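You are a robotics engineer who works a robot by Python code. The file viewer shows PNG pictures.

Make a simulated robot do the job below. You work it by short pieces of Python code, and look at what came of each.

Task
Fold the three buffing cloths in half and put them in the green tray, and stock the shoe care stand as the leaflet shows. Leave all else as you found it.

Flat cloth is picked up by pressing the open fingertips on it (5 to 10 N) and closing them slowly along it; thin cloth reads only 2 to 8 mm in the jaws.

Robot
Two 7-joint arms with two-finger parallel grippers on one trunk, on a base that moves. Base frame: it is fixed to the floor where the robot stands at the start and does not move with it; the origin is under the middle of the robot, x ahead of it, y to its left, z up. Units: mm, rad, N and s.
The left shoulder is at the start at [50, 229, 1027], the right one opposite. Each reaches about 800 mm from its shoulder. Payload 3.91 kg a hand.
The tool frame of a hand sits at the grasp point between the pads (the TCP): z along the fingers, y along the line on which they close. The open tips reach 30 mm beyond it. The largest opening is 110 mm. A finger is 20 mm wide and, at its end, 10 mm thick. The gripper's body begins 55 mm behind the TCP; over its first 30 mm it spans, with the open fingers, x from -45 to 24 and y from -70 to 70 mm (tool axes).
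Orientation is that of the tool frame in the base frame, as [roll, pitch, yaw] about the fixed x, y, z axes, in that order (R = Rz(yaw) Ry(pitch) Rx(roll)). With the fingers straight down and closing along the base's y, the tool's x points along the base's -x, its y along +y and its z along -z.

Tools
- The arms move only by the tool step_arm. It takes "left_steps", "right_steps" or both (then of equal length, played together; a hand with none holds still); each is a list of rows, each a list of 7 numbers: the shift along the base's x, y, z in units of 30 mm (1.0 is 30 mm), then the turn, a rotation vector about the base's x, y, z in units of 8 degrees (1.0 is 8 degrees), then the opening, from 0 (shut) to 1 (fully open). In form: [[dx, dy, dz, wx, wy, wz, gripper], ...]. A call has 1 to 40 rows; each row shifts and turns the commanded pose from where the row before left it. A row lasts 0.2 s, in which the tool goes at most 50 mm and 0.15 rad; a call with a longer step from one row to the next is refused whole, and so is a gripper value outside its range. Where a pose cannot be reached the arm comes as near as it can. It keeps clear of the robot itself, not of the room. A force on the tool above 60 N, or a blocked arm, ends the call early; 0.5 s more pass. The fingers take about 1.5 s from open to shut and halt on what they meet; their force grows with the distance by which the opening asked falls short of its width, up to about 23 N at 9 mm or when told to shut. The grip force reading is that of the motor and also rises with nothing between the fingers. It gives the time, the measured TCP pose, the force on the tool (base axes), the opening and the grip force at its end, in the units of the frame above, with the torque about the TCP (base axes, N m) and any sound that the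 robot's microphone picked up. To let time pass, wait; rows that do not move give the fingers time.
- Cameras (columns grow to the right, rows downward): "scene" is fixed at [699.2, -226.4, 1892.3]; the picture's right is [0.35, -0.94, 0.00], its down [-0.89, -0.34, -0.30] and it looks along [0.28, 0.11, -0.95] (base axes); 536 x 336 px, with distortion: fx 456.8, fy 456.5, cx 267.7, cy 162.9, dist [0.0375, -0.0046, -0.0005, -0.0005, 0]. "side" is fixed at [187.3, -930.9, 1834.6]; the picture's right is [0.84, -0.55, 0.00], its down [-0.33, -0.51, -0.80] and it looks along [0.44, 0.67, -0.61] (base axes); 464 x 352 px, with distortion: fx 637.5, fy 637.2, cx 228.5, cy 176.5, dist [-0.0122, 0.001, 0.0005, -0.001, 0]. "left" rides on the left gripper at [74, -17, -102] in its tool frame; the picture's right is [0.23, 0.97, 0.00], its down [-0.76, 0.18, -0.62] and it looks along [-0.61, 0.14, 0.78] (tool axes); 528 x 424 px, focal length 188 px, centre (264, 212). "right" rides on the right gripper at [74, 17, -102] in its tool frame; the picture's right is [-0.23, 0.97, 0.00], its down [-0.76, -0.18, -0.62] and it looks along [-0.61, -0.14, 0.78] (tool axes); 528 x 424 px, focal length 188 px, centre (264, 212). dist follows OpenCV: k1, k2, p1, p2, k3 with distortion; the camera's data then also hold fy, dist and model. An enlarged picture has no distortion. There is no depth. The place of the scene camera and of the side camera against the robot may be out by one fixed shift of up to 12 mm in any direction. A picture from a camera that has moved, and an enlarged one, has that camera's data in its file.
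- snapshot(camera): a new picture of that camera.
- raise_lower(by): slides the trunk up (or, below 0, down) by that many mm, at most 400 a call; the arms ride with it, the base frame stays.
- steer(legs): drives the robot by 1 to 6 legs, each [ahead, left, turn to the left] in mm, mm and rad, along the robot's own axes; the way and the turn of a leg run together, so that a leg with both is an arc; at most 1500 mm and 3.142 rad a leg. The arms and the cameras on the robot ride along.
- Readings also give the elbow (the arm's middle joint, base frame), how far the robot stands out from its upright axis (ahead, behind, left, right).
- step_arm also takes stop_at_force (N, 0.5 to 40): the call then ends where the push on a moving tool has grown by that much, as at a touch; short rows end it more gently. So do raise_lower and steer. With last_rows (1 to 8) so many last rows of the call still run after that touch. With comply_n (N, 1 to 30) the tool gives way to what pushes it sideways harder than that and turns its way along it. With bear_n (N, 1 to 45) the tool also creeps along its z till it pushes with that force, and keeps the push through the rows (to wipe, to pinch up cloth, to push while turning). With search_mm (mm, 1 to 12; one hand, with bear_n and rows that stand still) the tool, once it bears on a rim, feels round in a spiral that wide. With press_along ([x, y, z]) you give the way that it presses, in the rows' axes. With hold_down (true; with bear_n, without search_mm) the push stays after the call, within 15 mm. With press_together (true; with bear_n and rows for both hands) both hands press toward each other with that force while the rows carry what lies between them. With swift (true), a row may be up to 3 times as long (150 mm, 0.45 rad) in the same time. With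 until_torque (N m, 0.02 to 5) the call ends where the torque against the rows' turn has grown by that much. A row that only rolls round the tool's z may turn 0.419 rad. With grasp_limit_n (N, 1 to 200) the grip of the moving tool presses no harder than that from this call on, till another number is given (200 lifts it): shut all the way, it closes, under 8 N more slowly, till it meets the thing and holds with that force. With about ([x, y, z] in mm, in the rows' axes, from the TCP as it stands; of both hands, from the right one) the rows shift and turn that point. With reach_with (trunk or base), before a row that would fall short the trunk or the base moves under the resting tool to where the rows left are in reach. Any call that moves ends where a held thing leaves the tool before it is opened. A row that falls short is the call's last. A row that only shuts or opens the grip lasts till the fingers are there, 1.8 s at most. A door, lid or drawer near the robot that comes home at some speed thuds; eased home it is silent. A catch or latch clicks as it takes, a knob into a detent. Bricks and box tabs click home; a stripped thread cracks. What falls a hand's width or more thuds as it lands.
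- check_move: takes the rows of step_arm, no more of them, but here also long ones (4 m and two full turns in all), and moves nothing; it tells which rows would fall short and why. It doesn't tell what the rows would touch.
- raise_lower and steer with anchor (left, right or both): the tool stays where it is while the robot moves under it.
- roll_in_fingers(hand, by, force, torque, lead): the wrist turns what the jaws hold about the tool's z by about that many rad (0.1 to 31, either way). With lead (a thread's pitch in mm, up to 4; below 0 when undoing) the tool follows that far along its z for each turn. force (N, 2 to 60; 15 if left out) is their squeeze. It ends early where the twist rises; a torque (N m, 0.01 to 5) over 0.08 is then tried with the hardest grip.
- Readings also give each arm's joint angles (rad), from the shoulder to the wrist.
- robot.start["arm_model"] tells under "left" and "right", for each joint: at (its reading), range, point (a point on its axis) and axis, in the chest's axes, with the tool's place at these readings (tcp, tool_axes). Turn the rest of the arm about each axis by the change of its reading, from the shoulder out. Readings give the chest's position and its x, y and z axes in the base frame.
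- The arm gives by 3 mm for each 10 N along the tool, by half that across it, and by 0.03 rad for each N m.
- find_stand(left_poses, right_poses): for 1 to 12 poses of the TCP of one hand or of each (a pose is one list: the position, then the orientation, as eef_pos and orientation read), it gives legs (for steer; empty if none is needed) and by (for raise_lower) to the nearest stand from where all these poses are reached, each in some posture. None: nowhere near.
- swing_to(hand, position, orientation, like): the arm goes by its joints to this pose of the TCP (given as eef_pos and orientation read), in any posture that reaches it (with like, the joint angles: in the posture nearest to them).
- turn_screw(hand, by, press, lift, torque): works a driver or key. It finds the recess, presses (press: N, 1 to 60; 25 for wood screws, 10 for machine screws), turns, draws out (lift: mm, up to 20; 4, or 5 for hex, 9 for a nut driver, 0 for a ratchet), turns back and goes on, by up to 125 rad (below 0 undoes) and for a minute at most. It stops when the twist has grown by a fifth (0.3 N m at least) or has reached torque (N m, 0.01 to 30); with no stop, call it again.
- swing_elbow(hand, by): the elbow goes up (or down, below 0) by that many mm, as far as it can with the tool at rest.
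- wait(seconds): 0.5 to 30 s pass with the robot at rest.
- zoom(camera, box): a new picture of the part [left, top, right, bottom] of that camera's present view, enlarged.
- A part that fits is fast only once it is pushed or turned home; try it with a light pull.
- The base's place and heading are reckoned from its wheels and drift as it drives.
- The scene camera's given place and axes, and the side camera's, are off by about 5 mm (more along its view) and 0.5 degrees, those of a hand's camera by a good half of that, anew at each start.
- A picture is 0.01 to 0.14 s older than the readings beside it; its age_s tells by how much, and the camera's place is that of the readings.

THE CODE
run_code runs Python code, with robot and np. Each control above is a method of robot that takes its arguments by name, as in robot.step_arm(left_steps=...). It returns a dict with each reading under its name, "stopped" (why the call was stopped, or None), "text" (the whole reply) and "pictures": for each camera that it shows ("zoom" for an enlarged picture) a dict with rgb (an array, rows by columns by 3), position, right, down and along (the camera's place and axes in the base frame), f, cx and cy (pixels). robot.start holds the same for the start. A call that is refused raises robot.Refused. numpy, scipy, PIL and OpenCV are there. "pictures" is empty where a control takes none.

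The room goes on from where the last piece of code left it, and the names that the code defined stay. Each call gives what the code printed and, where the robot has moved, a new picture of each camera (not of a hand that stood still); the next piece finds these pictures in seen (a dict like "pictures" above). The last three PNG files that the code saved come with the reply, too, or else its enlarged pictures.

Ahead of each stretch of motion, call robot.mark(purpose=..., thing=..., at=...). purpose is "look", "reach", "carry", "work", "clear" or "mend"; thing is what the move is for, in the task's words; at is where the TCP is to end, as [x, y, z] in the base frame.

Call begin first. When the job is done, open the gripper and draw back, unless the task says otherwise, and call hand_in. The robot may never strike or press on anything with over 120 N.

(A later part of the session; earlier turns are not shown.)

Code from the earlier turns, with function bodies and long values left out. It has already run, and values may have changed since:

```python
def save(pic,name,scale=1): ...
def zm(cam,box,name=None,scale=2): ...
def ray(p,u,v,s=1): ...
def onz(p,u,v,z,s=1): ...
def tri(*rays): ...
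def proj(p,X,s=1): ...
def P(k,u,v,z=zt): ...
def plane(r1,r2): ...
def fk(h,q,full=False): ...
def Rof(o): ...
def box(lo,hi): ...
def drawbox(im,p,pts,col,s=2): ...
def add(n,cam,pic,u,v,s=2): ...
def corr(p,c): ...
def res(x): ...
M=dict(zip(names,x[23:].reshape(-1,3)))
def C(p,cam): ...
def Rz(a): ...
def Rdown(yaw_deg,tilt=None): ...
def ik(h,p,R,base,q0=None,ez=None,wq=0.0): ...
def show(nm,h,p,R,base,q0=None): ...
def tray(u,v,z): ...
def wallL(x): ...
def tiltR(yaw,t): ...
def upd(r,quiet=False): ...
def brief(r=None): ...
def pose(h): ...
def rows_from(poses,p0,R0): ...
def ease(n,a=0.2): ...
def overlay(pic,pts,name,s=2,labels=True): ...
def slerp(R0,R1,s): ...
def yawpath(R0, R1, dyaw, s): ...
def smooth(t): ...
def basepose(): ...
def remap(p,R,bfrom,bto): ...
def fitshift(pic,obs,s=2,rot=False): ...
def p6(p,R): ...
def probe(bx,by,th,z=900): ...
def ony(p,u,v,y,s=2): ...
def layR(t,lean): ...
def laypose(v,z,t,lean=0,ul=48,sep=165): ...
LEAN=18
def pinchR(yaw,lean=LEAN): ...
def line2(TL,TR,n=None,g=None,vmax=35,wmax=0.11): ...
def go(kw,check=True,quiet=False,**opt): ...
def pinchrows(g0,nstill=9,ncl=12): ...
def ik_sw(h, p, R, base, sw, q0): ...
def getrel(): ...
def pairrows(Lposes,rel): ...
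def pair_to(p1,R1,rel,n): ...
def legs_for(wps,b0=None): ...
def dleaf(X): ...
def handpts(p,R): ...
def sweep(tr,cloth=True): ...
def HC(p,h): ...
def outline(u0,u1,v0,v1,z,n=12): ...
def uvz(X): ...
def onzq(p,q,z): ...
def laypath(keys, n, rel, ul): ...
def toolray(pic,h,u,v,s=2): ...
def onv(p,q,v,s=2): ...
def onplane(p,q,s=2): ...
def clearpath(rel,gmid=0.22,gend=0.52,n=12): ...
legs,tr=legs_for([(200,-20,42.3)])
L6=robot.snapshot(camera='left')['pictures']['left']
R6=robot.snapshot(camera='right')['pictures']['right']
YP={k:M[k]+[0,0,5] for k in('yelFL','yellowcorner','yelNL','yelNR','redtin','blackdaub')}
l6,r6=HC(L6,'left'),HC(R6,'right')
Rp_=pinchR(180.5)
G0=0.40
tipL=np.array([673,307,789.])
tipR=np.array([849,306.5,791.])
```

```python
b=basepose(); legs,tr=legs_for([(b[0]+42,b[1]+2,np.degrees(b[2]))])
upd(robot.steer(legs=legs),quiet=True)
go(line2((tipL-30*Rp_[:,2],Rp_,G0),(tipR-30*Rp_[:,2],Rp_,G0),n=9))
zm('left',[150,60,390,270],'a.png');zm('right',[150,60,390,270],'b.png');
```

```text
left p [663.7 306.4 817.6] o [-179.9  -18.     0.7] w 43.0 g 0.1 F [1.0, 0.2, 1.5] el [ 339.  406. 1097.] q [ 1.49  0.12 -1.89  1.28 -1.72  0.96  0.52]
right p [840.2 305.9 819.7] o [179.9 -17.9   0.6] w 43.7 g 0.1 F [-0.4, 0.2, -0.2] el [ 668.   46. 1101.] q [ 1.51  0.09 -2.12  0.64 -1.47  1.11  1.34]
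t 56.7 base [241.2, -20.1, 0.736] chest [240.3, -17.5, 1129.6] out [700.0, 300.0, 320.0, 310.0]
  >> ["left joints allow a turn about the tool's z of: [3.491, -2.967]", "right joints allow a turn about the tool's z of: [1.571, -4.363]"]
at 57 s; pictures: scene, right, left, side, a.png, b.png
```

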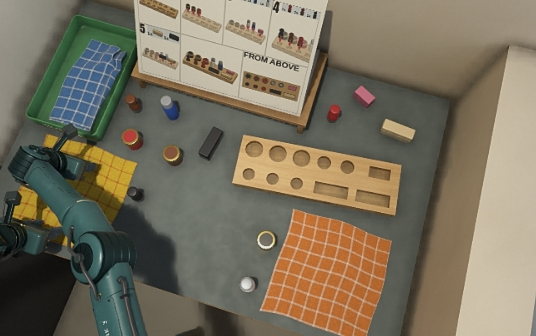

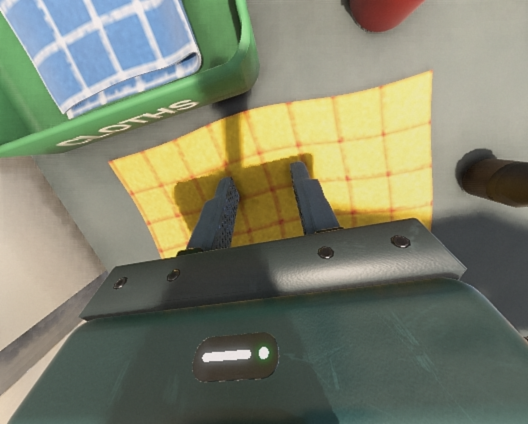

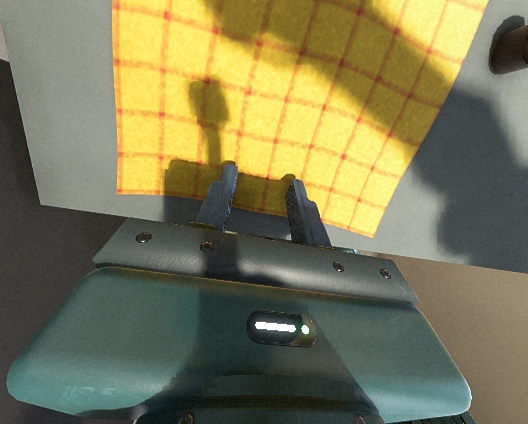

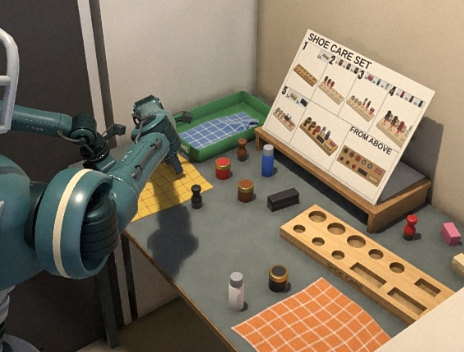

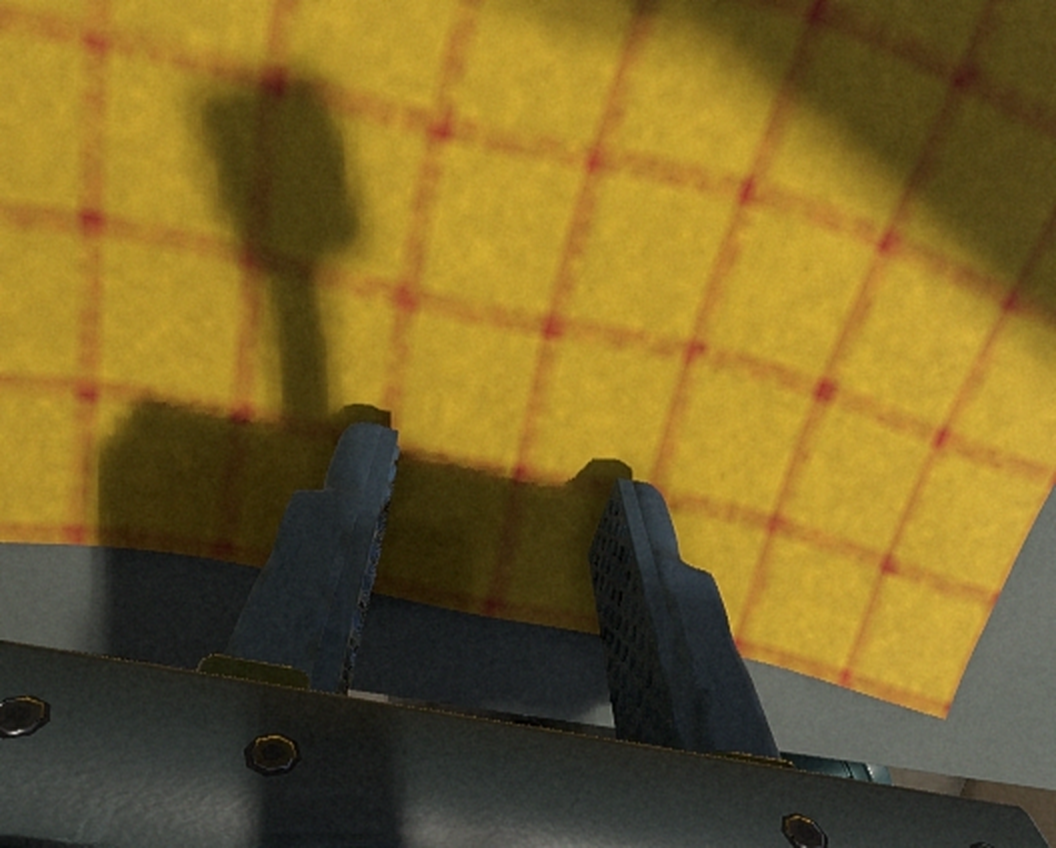

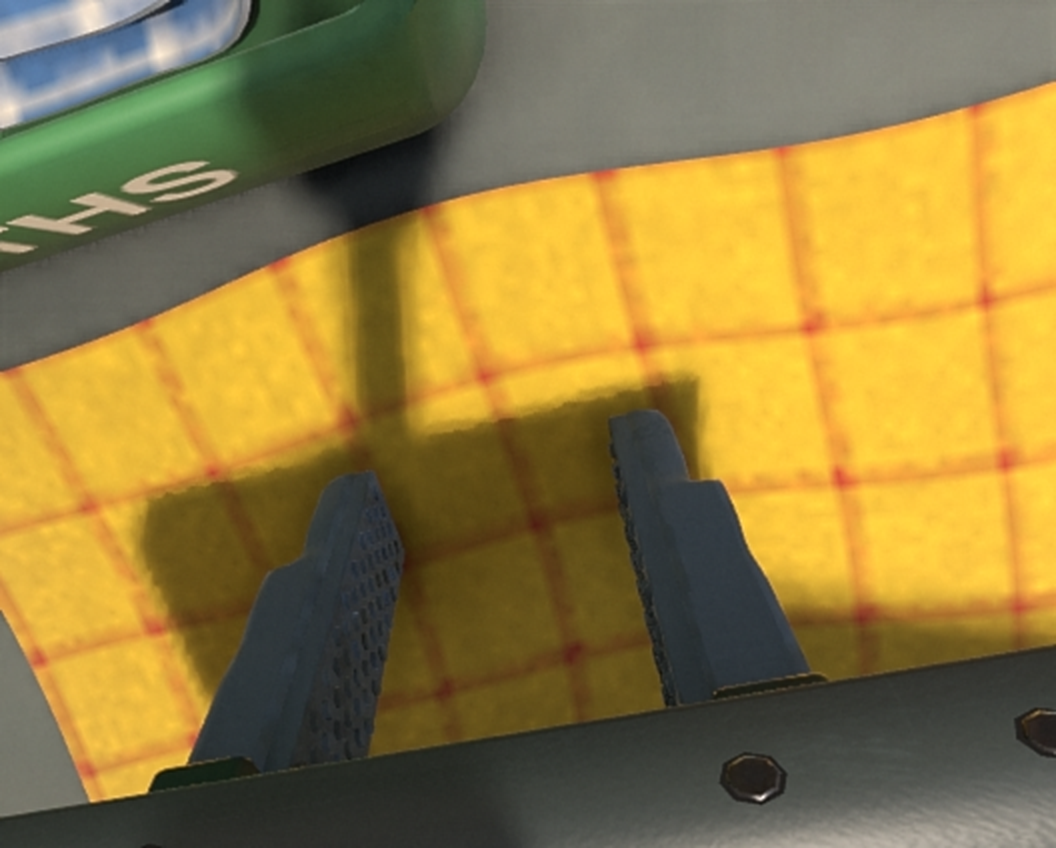

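```python
def pinchrows(g0,nstill=7):
    gs=list(np.linspace(g0,0.12,7)[1:])+[0,0,0]
    return [[0,0,0,0,0,0,g0]]*nstill+[[0,0,0,0,0,0,float(g)] for g in gs]
robot.mark(purpose='work',thing='yellow buffing cloth',at=[664,306,810])
rw=pinchrows(G0)
r=go(dict(left_steps=rw,right_steps=rw),check=False,bear_n=7,press_along=[0,0,-1])
zm('left',[150,60,390,270],'a.png');zm('right',[150,60,390,270],'b.png');
```

```text
left p [664.1 306.5 809.4] o [179.8 -18.2   0.5] w 2.4 g 23.3 F [1.1, -0.5, 6.4] el [ 340.  405. 1091.] q [ 1.46  0.11 -1.89  1.26 -1.73  0.94  0.5 ]
right p [839.9 306.5 813.8] o [-179.8  -18.3    0.5] w 2.2 g 22.7 F [0.2, -0.6, 7.4] el [ 666.   48. 1096.] q [ 1.5   0.08 -2.12  0.62 -1.48  1.1   1.34]
t 62.1 base [241.2, -20.1, 0.736] chest [239.4, -18.2, 1129.9] out [700.0, 300.0, 320.0, 310.0]
  >> ["left joints allow a turn about the tool's z of: [3.491, -2.618]", "right joints allow a turn about the tool's z of: [1.571, -4.363]"]
at 62 s; pictures: scene, right, left, side, a.png, b.png
```

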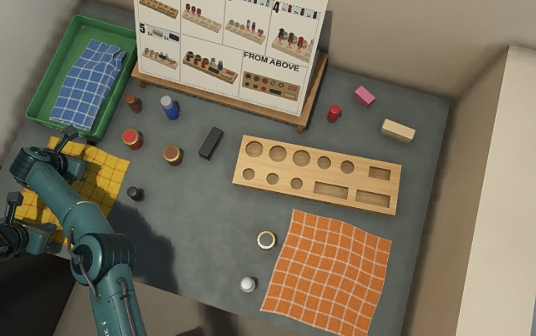

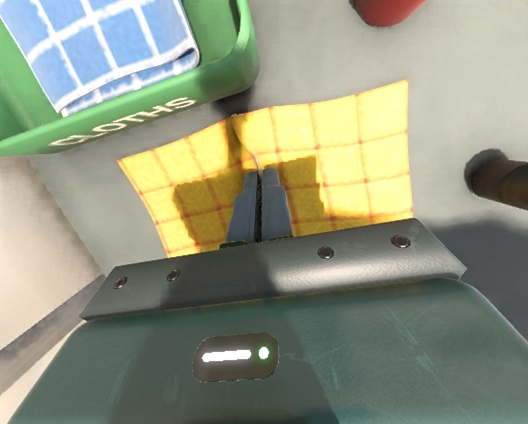

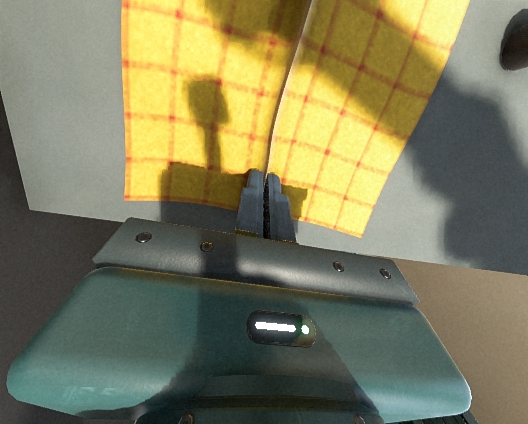

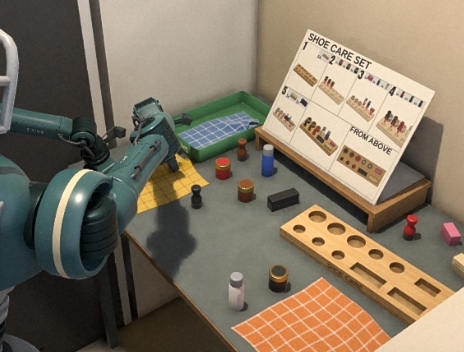

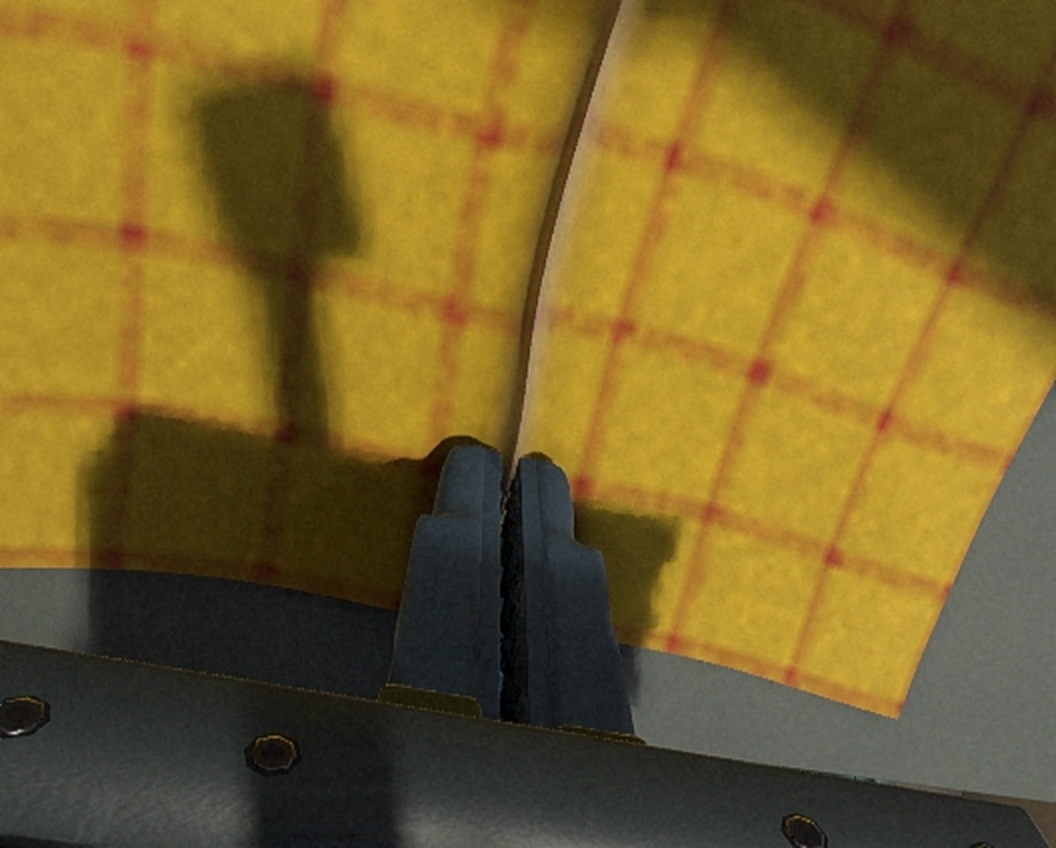

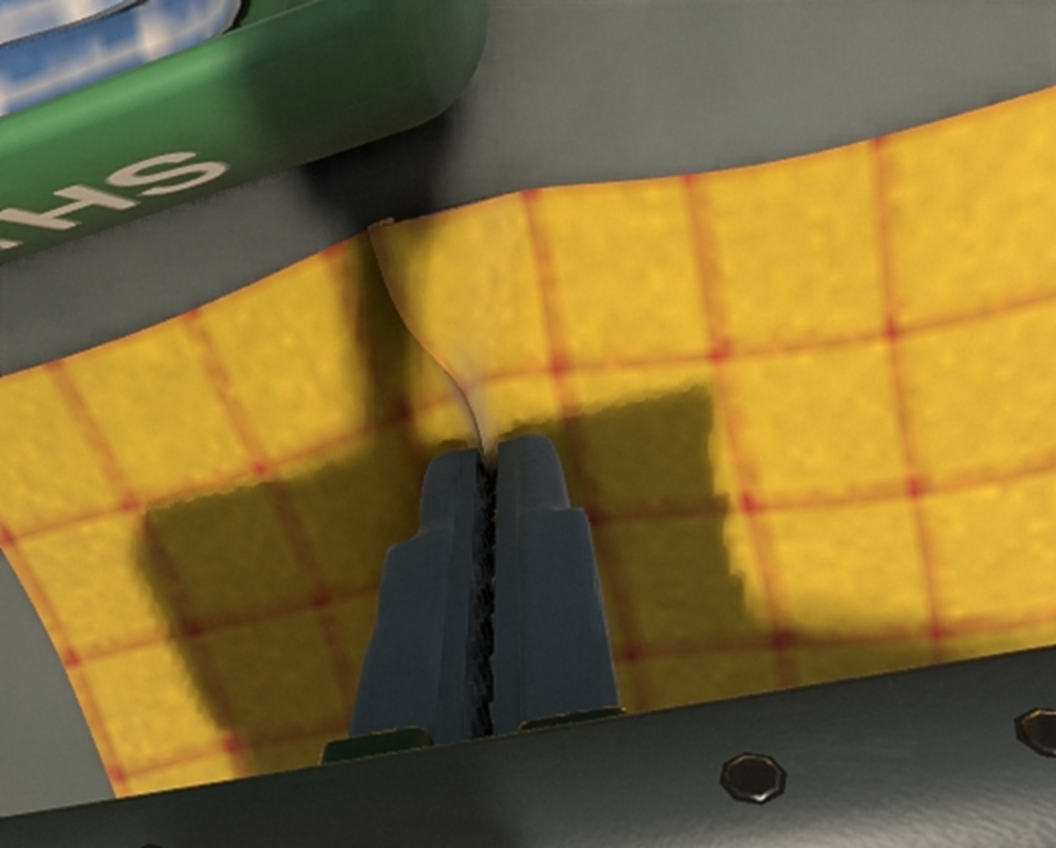

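```python
brief()
REL=getrel(); print(REL[0])
TS=np.array([438,66,np.radians(43)]); b=basepose()
a,c=laypose(56,965,32,LEAN,ul=52); a=remap(*a,TS,b); print(a[0])
p0,R0_=pose('left'); h_=REL[0]/2; c0=p0+R0_@h_; c1=a[0]+a[1]@h_; Lp=[]
for s_ in ease(17,0.25):
    w=smooth((s_-0.4)/0.6); R=slerp(R0_,a[1],w); cc=c0+(c1-c0)*np.array([w,w,s_]); Lp.append((cc-R@h_,R,0.))
robot.mark(purpose='work',thing='yellow buffing cloth',at=[float(x) for x in a[0]])
r=go(pairrows(Lp,REL))
if r is not None:
    legs,tr=legs_for([(438,66,43)]); print(legs,sweep(tr))
    zm('side',[70,60,250,220],'c.png')
```

```text
left p [664.1 306.5 809.4] o [179.8 -18.2   0.5] w 2.4 g 23.3 F [1.1, -0.5, 6.4] el [ 340.  405. 1091.] q [ 1.46  0.11 -1.89  1.26 -1.73  0.94  0.5 ]
right p [839.9 306.5 813.8] o [-179.8  -18.3    0.5] w 2.2 g 22.7 F [0.2, -0.6, 7.4] el [ 666.   48. 1096.] q [ 1.5   0.08 -2.12  0.62 -1.48  1.1   1.34]
t 62.1 base [241.2, -20.1, 0.736] chest [239.4, -18.2, 1129.9] out [700.0, 300.0, 320.0, 310.0]
[168.36   1.22  50.79]
[746.   349.09 989.2 ]
left p [746.7 349.7 986. ] o [-146.8  -15.    -6.7] w 2.4 g 22.9 F [2.7, -0.6, 1.3] el [ 402.  313. 1180.] q [ 1.76 -0.25 -1.93  0.83 -1.79  1.31  0.37]
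right p [921.2 354.8 987.1] o [-146.7  -15.1   -6.6] w 2.2 g 22.5 F [-2.3, 0.0, -0.5] el [ 694.   11. 1149.] q [ 1.65  0.24 -1.8   0.54 -1.3   0.9   1.04]
t 66.0 base [241.2, -20.1, 0.736] chest [240.6, -17.4, 1129.7] out [780.0, 300.0, 300.0, 350.0]
  >> ["left joints allow a turn about the tool's z of: [3.316, -2.618]", "right joints allow a turn about the tool's z of: [1.92, -4.014]"]
[[201.7023375124947, -72.38146732350927, 0.012414188757280176]] {'leaflet': (87, 'righthand'), 'wallL': (40, 'leftelbow'), 'wallR': (785, 'righthand')}
at 66 s; pictures: scene, right, left, side, c.png
```

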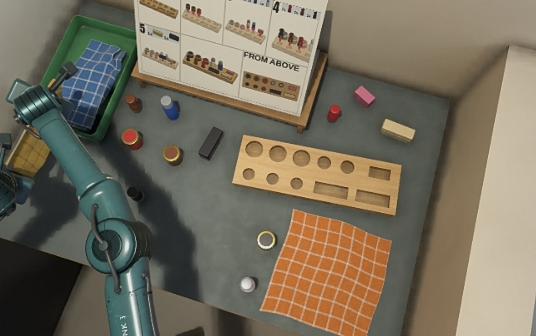

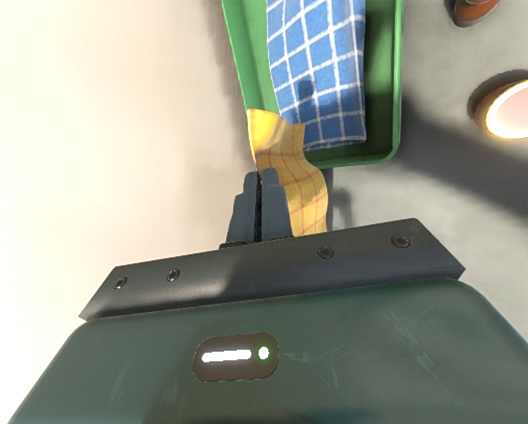

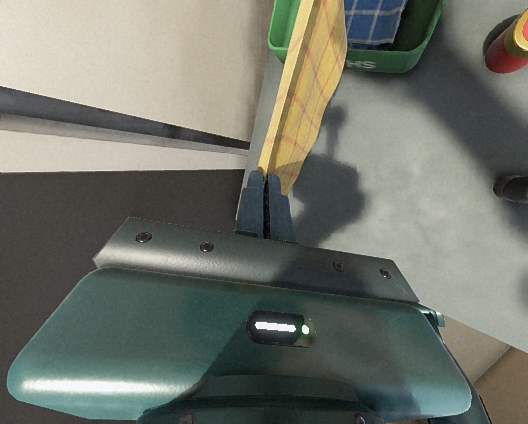

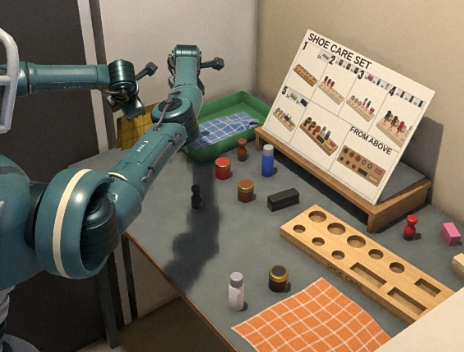

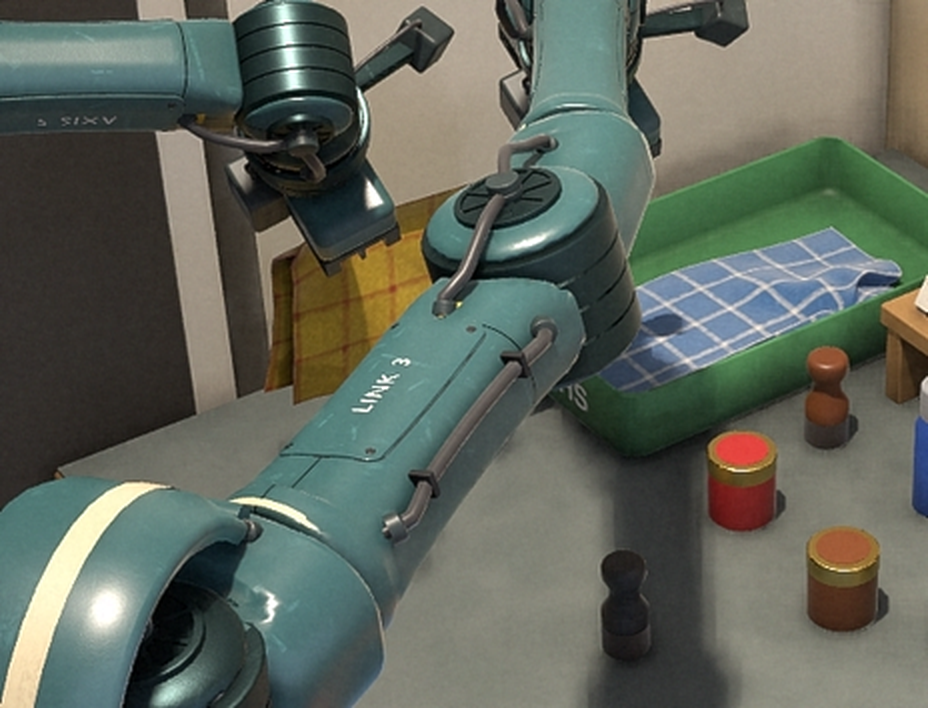

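```python
robot.mark(purpose='carry',thing='yellow buffing cloth',at=[950,340,828])
legs,tr=legs_for([(436,64,42.7)])
upd(robot.steer(legs=legs))
L7=robot.snapshot(camera='left')['pictures']['left'];R7=robot.snapshot(camera='right')['pictures']['right']
TO=outline(4,320,-101,85,824)
overlay(HC(L7,'left'),TO,'a.png',labels=False); overlay(HC(R7,'right'),TO,'b.png',labels=False); zc=C(zm('scene',[0,0,170,150],'c.png'),'scene')
for h in('left','right'): p,R=pose(h); print(h,'tip',uvz(p+30*R[:,2]))
```

```text
left p [934.9 432.9 985.9] o [-146.8  -15.    -6.2] w 2.4 g 23.7 F [2.7, -0.5, 1.6] el [ 591.  393. 1179.] q [ 1.76 -0.24 -1.93  0.83 -1.79  1.31  0.37]
right p [1109.3  440.1  987.5] o [-146.7  -15.1   -6.1] w 2.2 g 22.6 F [-2.2, -0.3, -0.5] el [ 886.   94. 1149.] q [ 1.65  0.24 -1.8   0.54 -1.3   0.9   1.04]
t 68.7 base [435.2, 61.5, 0.748] chest [432.1, 61.3, 1129.9] out [780.0, 300.0, 300.0, 350.0]
left tip [ 46.4  49.6 961.7]
right tip [220.9  45.6 963.3]
at 70 s; pictures: scene, right, left, side, a.png, b.png, c.png
```

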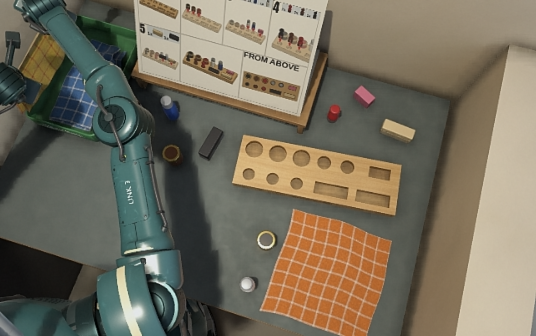

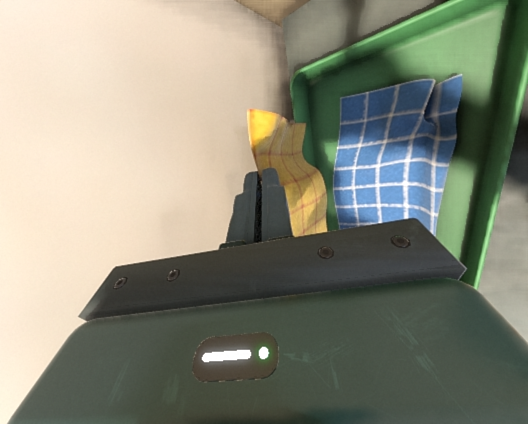

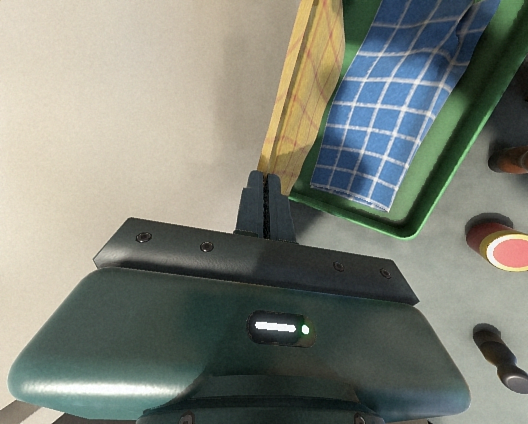

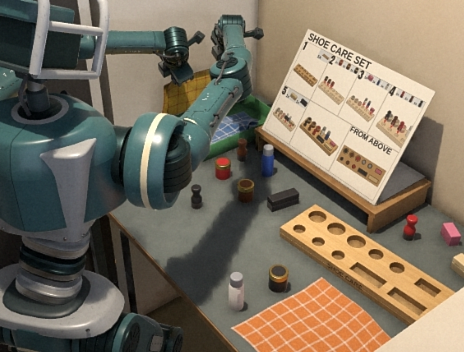

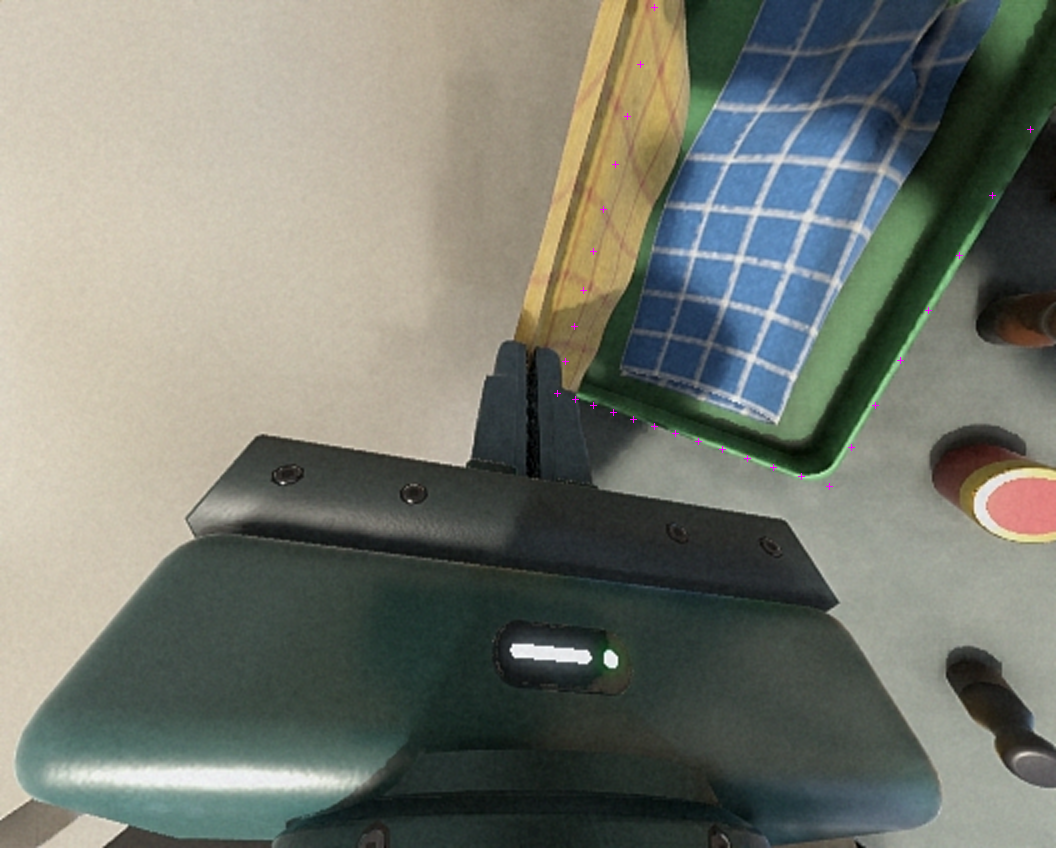

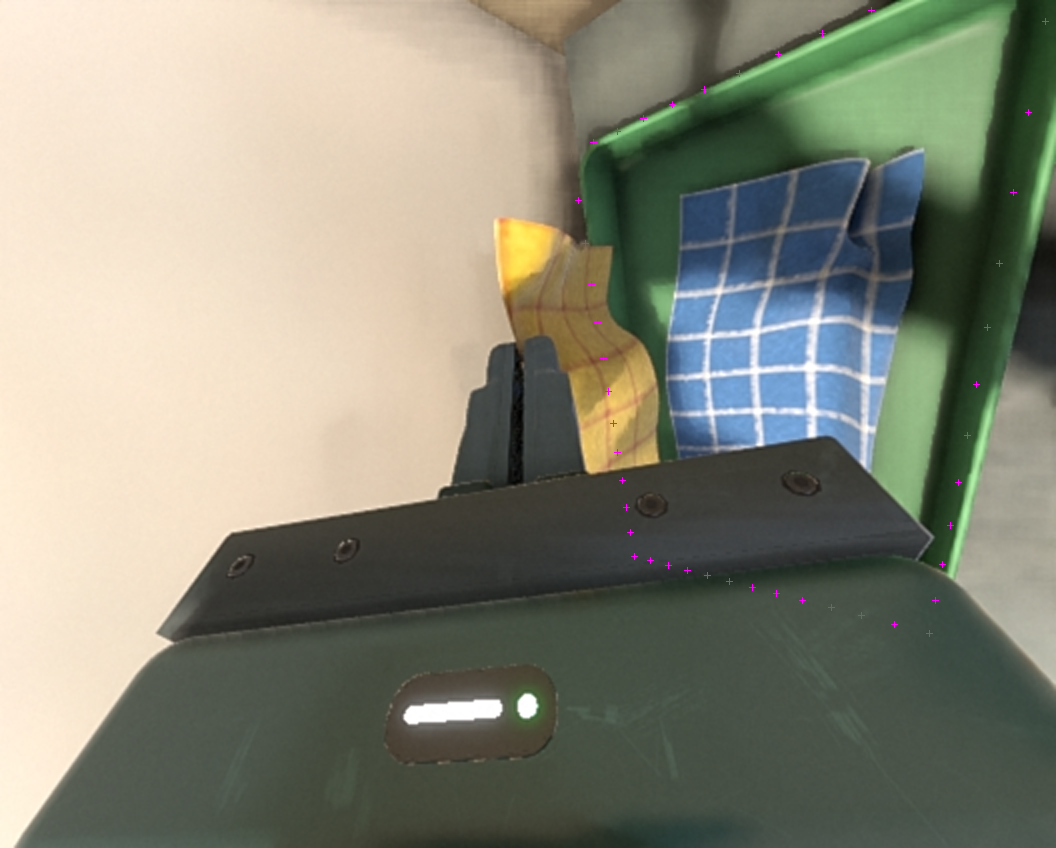

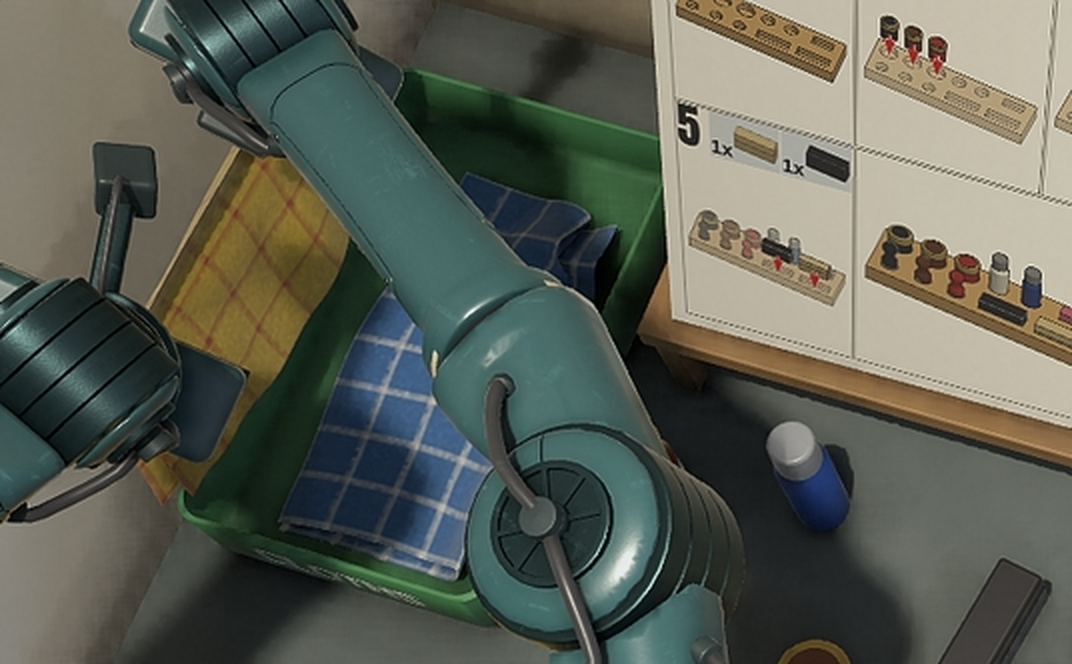

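```python
l7,r7=HC(L7,'left'),HC(R7,'right')
X,e=tri(ray(l7,578,393,2),ray(zc,180,492,2)); print('near bottom',uvz(X),e)
for zb in (845,852): print(zb,[onzq(l7,q,zb) for q in[(578,393),(605,325),(640,250),(675,170),(689,90),(685,10)]],[onzq(r7,q,zb) for q in[(612,247),(610,315),(655,375),(659,460)]])
print('blue',[onzq(l7,q,790) for q in[(622,373),(779,423),(680,170),(935,130)]],[onzq(r7,q,790) for q in[(681,196),(923,150),(667,370)]])
p,R=pose('left'); z0=(p+30*R[:,2])[2]
REL2=(REL[0]*(1-1.5/np.linalg.norm(REL[0])),REL[1])
keys=[(50,z0,32),(46,930,32),(44,902,31),(21,886,27),(-3,865,22),(-25,842,17),(-45,818,12),(-60,803,8)]
kw=pairrows(laypath(keys,22,REL2,56),REL2)
print(robot.check_move(**kw)['text'])
```

```text
near bottom [ 11.2  66.5 853.5] [8.3, 8.3]
845 [array([ 14.5,  61.9, 845. ]), array([ 64.1,  56.2, 845. ]), array([111.7,  47.7, 845. ]), array([154.9,  41.2, 845. ]), array([192.1,  46.4, 845. ]), array([226.3,  60.3, 845. ])] [array([259.5,  57.1, 845. ]), array([220.6,  64.5, 845. ]), array([179.4,  39.8, 845. ]), array([117.7,  43.6, 845. ])]
852 [array([ 16.2,  59.8, 852. ]), array([ 64.4,  54.2, 852. ]), array([110.7,  45.9, 852. ]), array([152.7,  39.6, 852. ]), array([188.9,  44.7, 852. ]), array([222.2,  58.2, 852. ])] [array([259.1,  54. , 852. ]), array([221.4,  61.2, 852. ]), array([181.5,  37.3, 852. ]), array([121.7,  40.9, 852. ])]
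blue [array([ 28.3,  47.2, 790. ]), array([ 26.3, -68.3, 790. ]), array([172.2,  50.1, 790. ]), array([200.2, -75.3, 790. ])] [array([280.5,  30.9, 790. ]), array([267.1, -78.1, 790. ]), array([166.5,  50.3, 790. ])]
every row is in reach
at 70 s; pictures: scene, side
```

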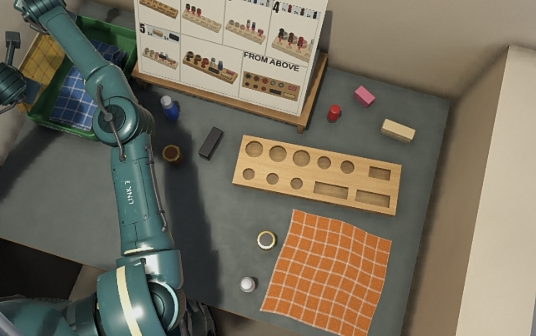

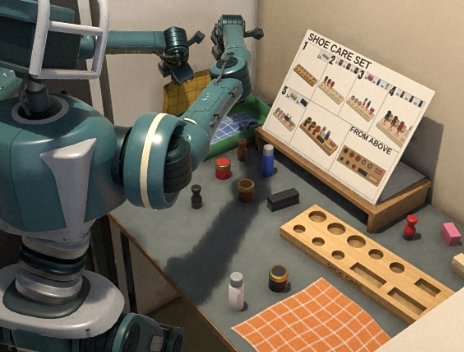

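```python
keys=[(50,z0,32),(46,948,32),(44,902,31),(21,886,27),(-3,865,22),(-25,842,17),(-45,818,12),(-59,803,8)]
go(pairrows(laypath(keys,22,REL2,59),REL2))
```

```text
left p [954.1 336.2 830.8] o [-171.7  -17.8    1.1] w 2.2 g 23.0 F [1.6, 0.0, 1.3] el [ 608.  350. 1079.] q [ 1.41 -0.39 -1.85  0.56 -1.71  1.07  0.34]
right p [1128.4  346.4  834.8] o [-171.3  -17.8    1.2] w 2.2 g 23.2 F [-1.3, 0.3, -0.1] el [ 884.   94. 1088.] q [ 1.46  0.23 -1.95  0.45 -1.42  0.99  0.96]
t 74.8 base [435.5, 61.6, 0.748] chest [432.6, 61.6, 1129.9] out [740.0, 300.0, 300.0, 340.0]
  >> ["left joints allow a turn about the tool's z of: [3.316, -2.618]", "right joints allow a turn about the tool's z of: [1.92, -3.84]"]
at 75 s; pictures: scene, right, left, side
```

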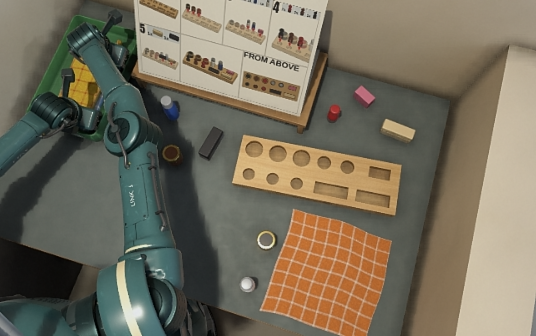

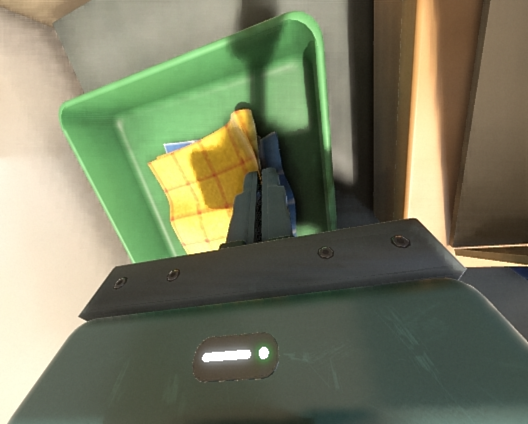

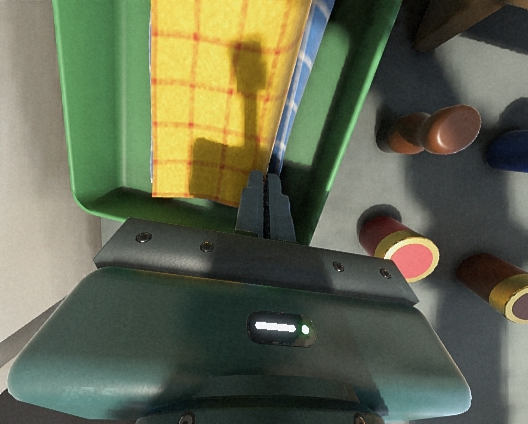

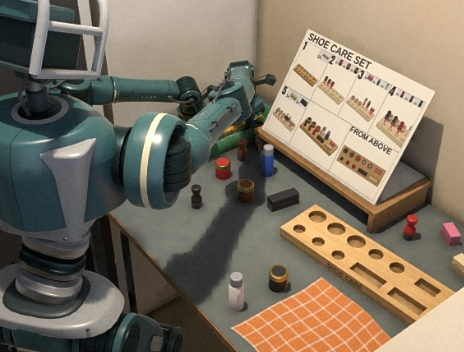

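```python
robot.mark(purpose='clear',thing='yellow buffing cloth',at=[935,430,950])
go(pairrows(clearpath(REL2,gmid=0.22,gend=0.40,n=9),REL2))
save(robot.snapshot(camera='left')['pictures']['left'],'a.png',2); save(robot.snapshot(camera='right')['pictures']['right'],'b.png',2)
legs,tr=legs_for([(255,5,33),(262,-170,0)]); print(legs,sweep(tr,False))
```

```text
left p [934.4 429.  950. ] o [-148.4  -15.4   -5.5] w 43.2 g 0.0 F [0.5, -0.7, 1.4] el [ 593.  396. 1161.] q [ 1.7  -0.24 -1.94  0.84 -1.82  1.27  0.42]
right p [1108.9  437.4  951.8] o [-148.4  -15.8   -5.5] w 43.4 g 0.1 F [-0.3, -0.1, -0.4] el [ 886.   95. 1132.] q [ 1.59  0.24 -1.79  0.55 -1.36  0.87  1.05]
t 78.0 base [435.6, 61.6, 0.748] chest [432.6, 61.6, 1129.7] out [790.0, 300.0, 300.0, 350.0]
  >> ["left joints allow a turn about the tool's z of: [3.316, -2.618]", "right joints allow a turn about the tool's z of: [1.92, -4.014]"]
[[-175.12777245449342, 64.50011328231102, -0.17089092784454385], [-43.59096875748834, -172.15119013225197, -0.5759586531581288]] {'leaflet': (61, 'righthand'), 'wallL': (43, 'leftelbow'), 'wallR': (79, 'righthand')}
at 78 s; pictures: scene, right, left, side, a.png, b.png
```

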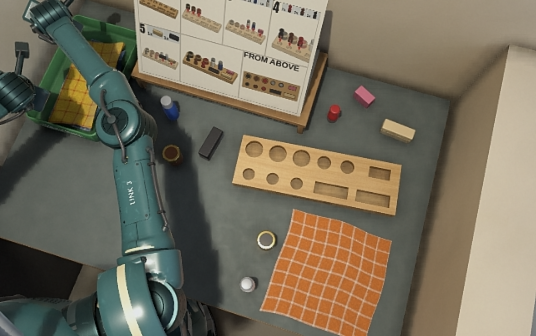

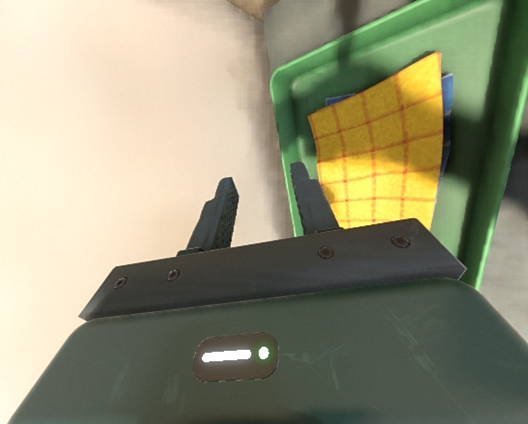

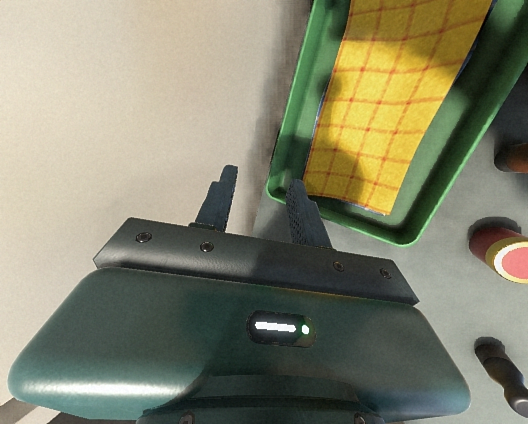

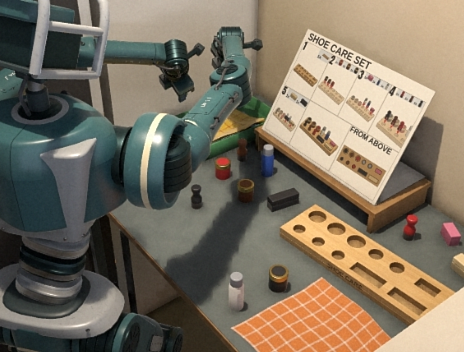

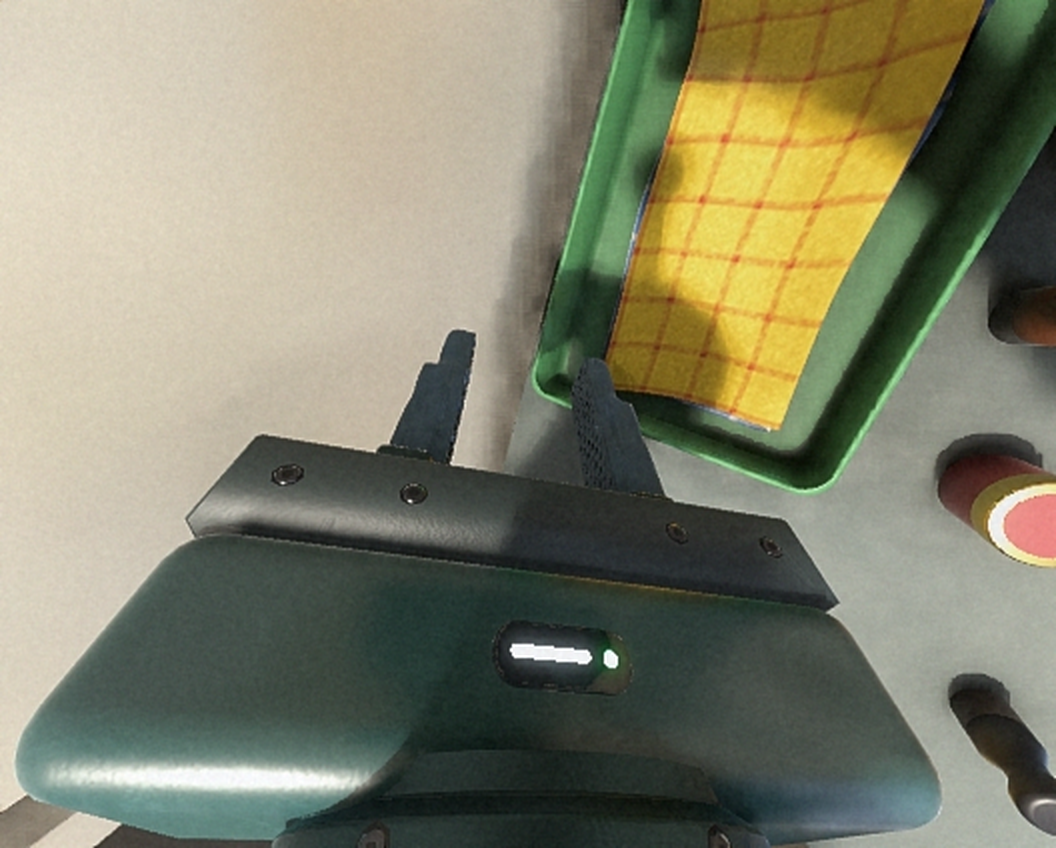

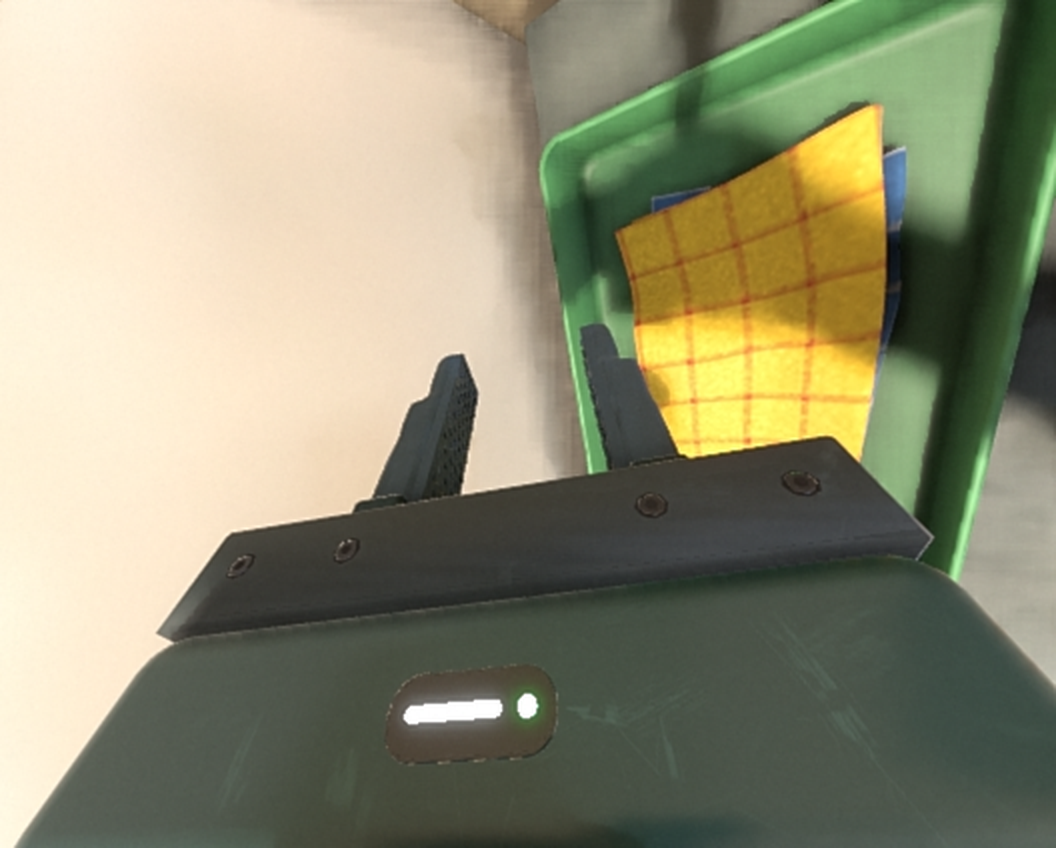

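```python
robot.mark(purpose='reach',thing='orange buffing cloth',at=[797,-245,811])
legs,tr=legs_for([(258,5,33),(272,-155,0)]); print(sweep(tr,False))
upd(robot.steer(legs=legs))
L8=robot.snapshot(camera='left')['pictures']['left'];R8=robot.snapshot(camera='right')['pictures']['right']
OP={k:M[k]+[0,0,5] for k in('orangeFL','orangeFR','orangeNL','white','blacktin','h3','h5','g3')}
overlay(HC(L8,'left'),OP,'a.png'); overlay(HC(R8,'right'),OP,'b.png'); zm('side',[155,80,285,170],'c.png');
```

```text
{'leaflet': (60, 'righthand'), 'wallL': (43, 'leftelbow'), 'wallR': (94, 'righthand')}
left p [ 887.9 -226.4  949.8] o [-148.4  -15.5  -48.3] w 43.2 g 0.0 F [0.2, -0.9, 1.5] el [ 615.  -19. 1161.] q [ 1.7  -0.24 -1.94  0.84 -1.82  1.27  0.41]
right p [1020.6 -339.1  952.3] o [-148.1  -15.6  -48.3] w 43.4 g 0.1 F [-0.3, -0.1, -0.5] el [ 625. -441. 1132.] q [ 1.59  0.25 -1.79  0.55 -1.35  0.86  1.05]
t 81.2 base [271.2, -154.8, -0.003] chest [269.7, -154.7, 1129.6] out [790.0, 300.0, 300.0, 350.0]
at 81 s; pictures: scene, right, left, side, a.png, b.png, c.png
```

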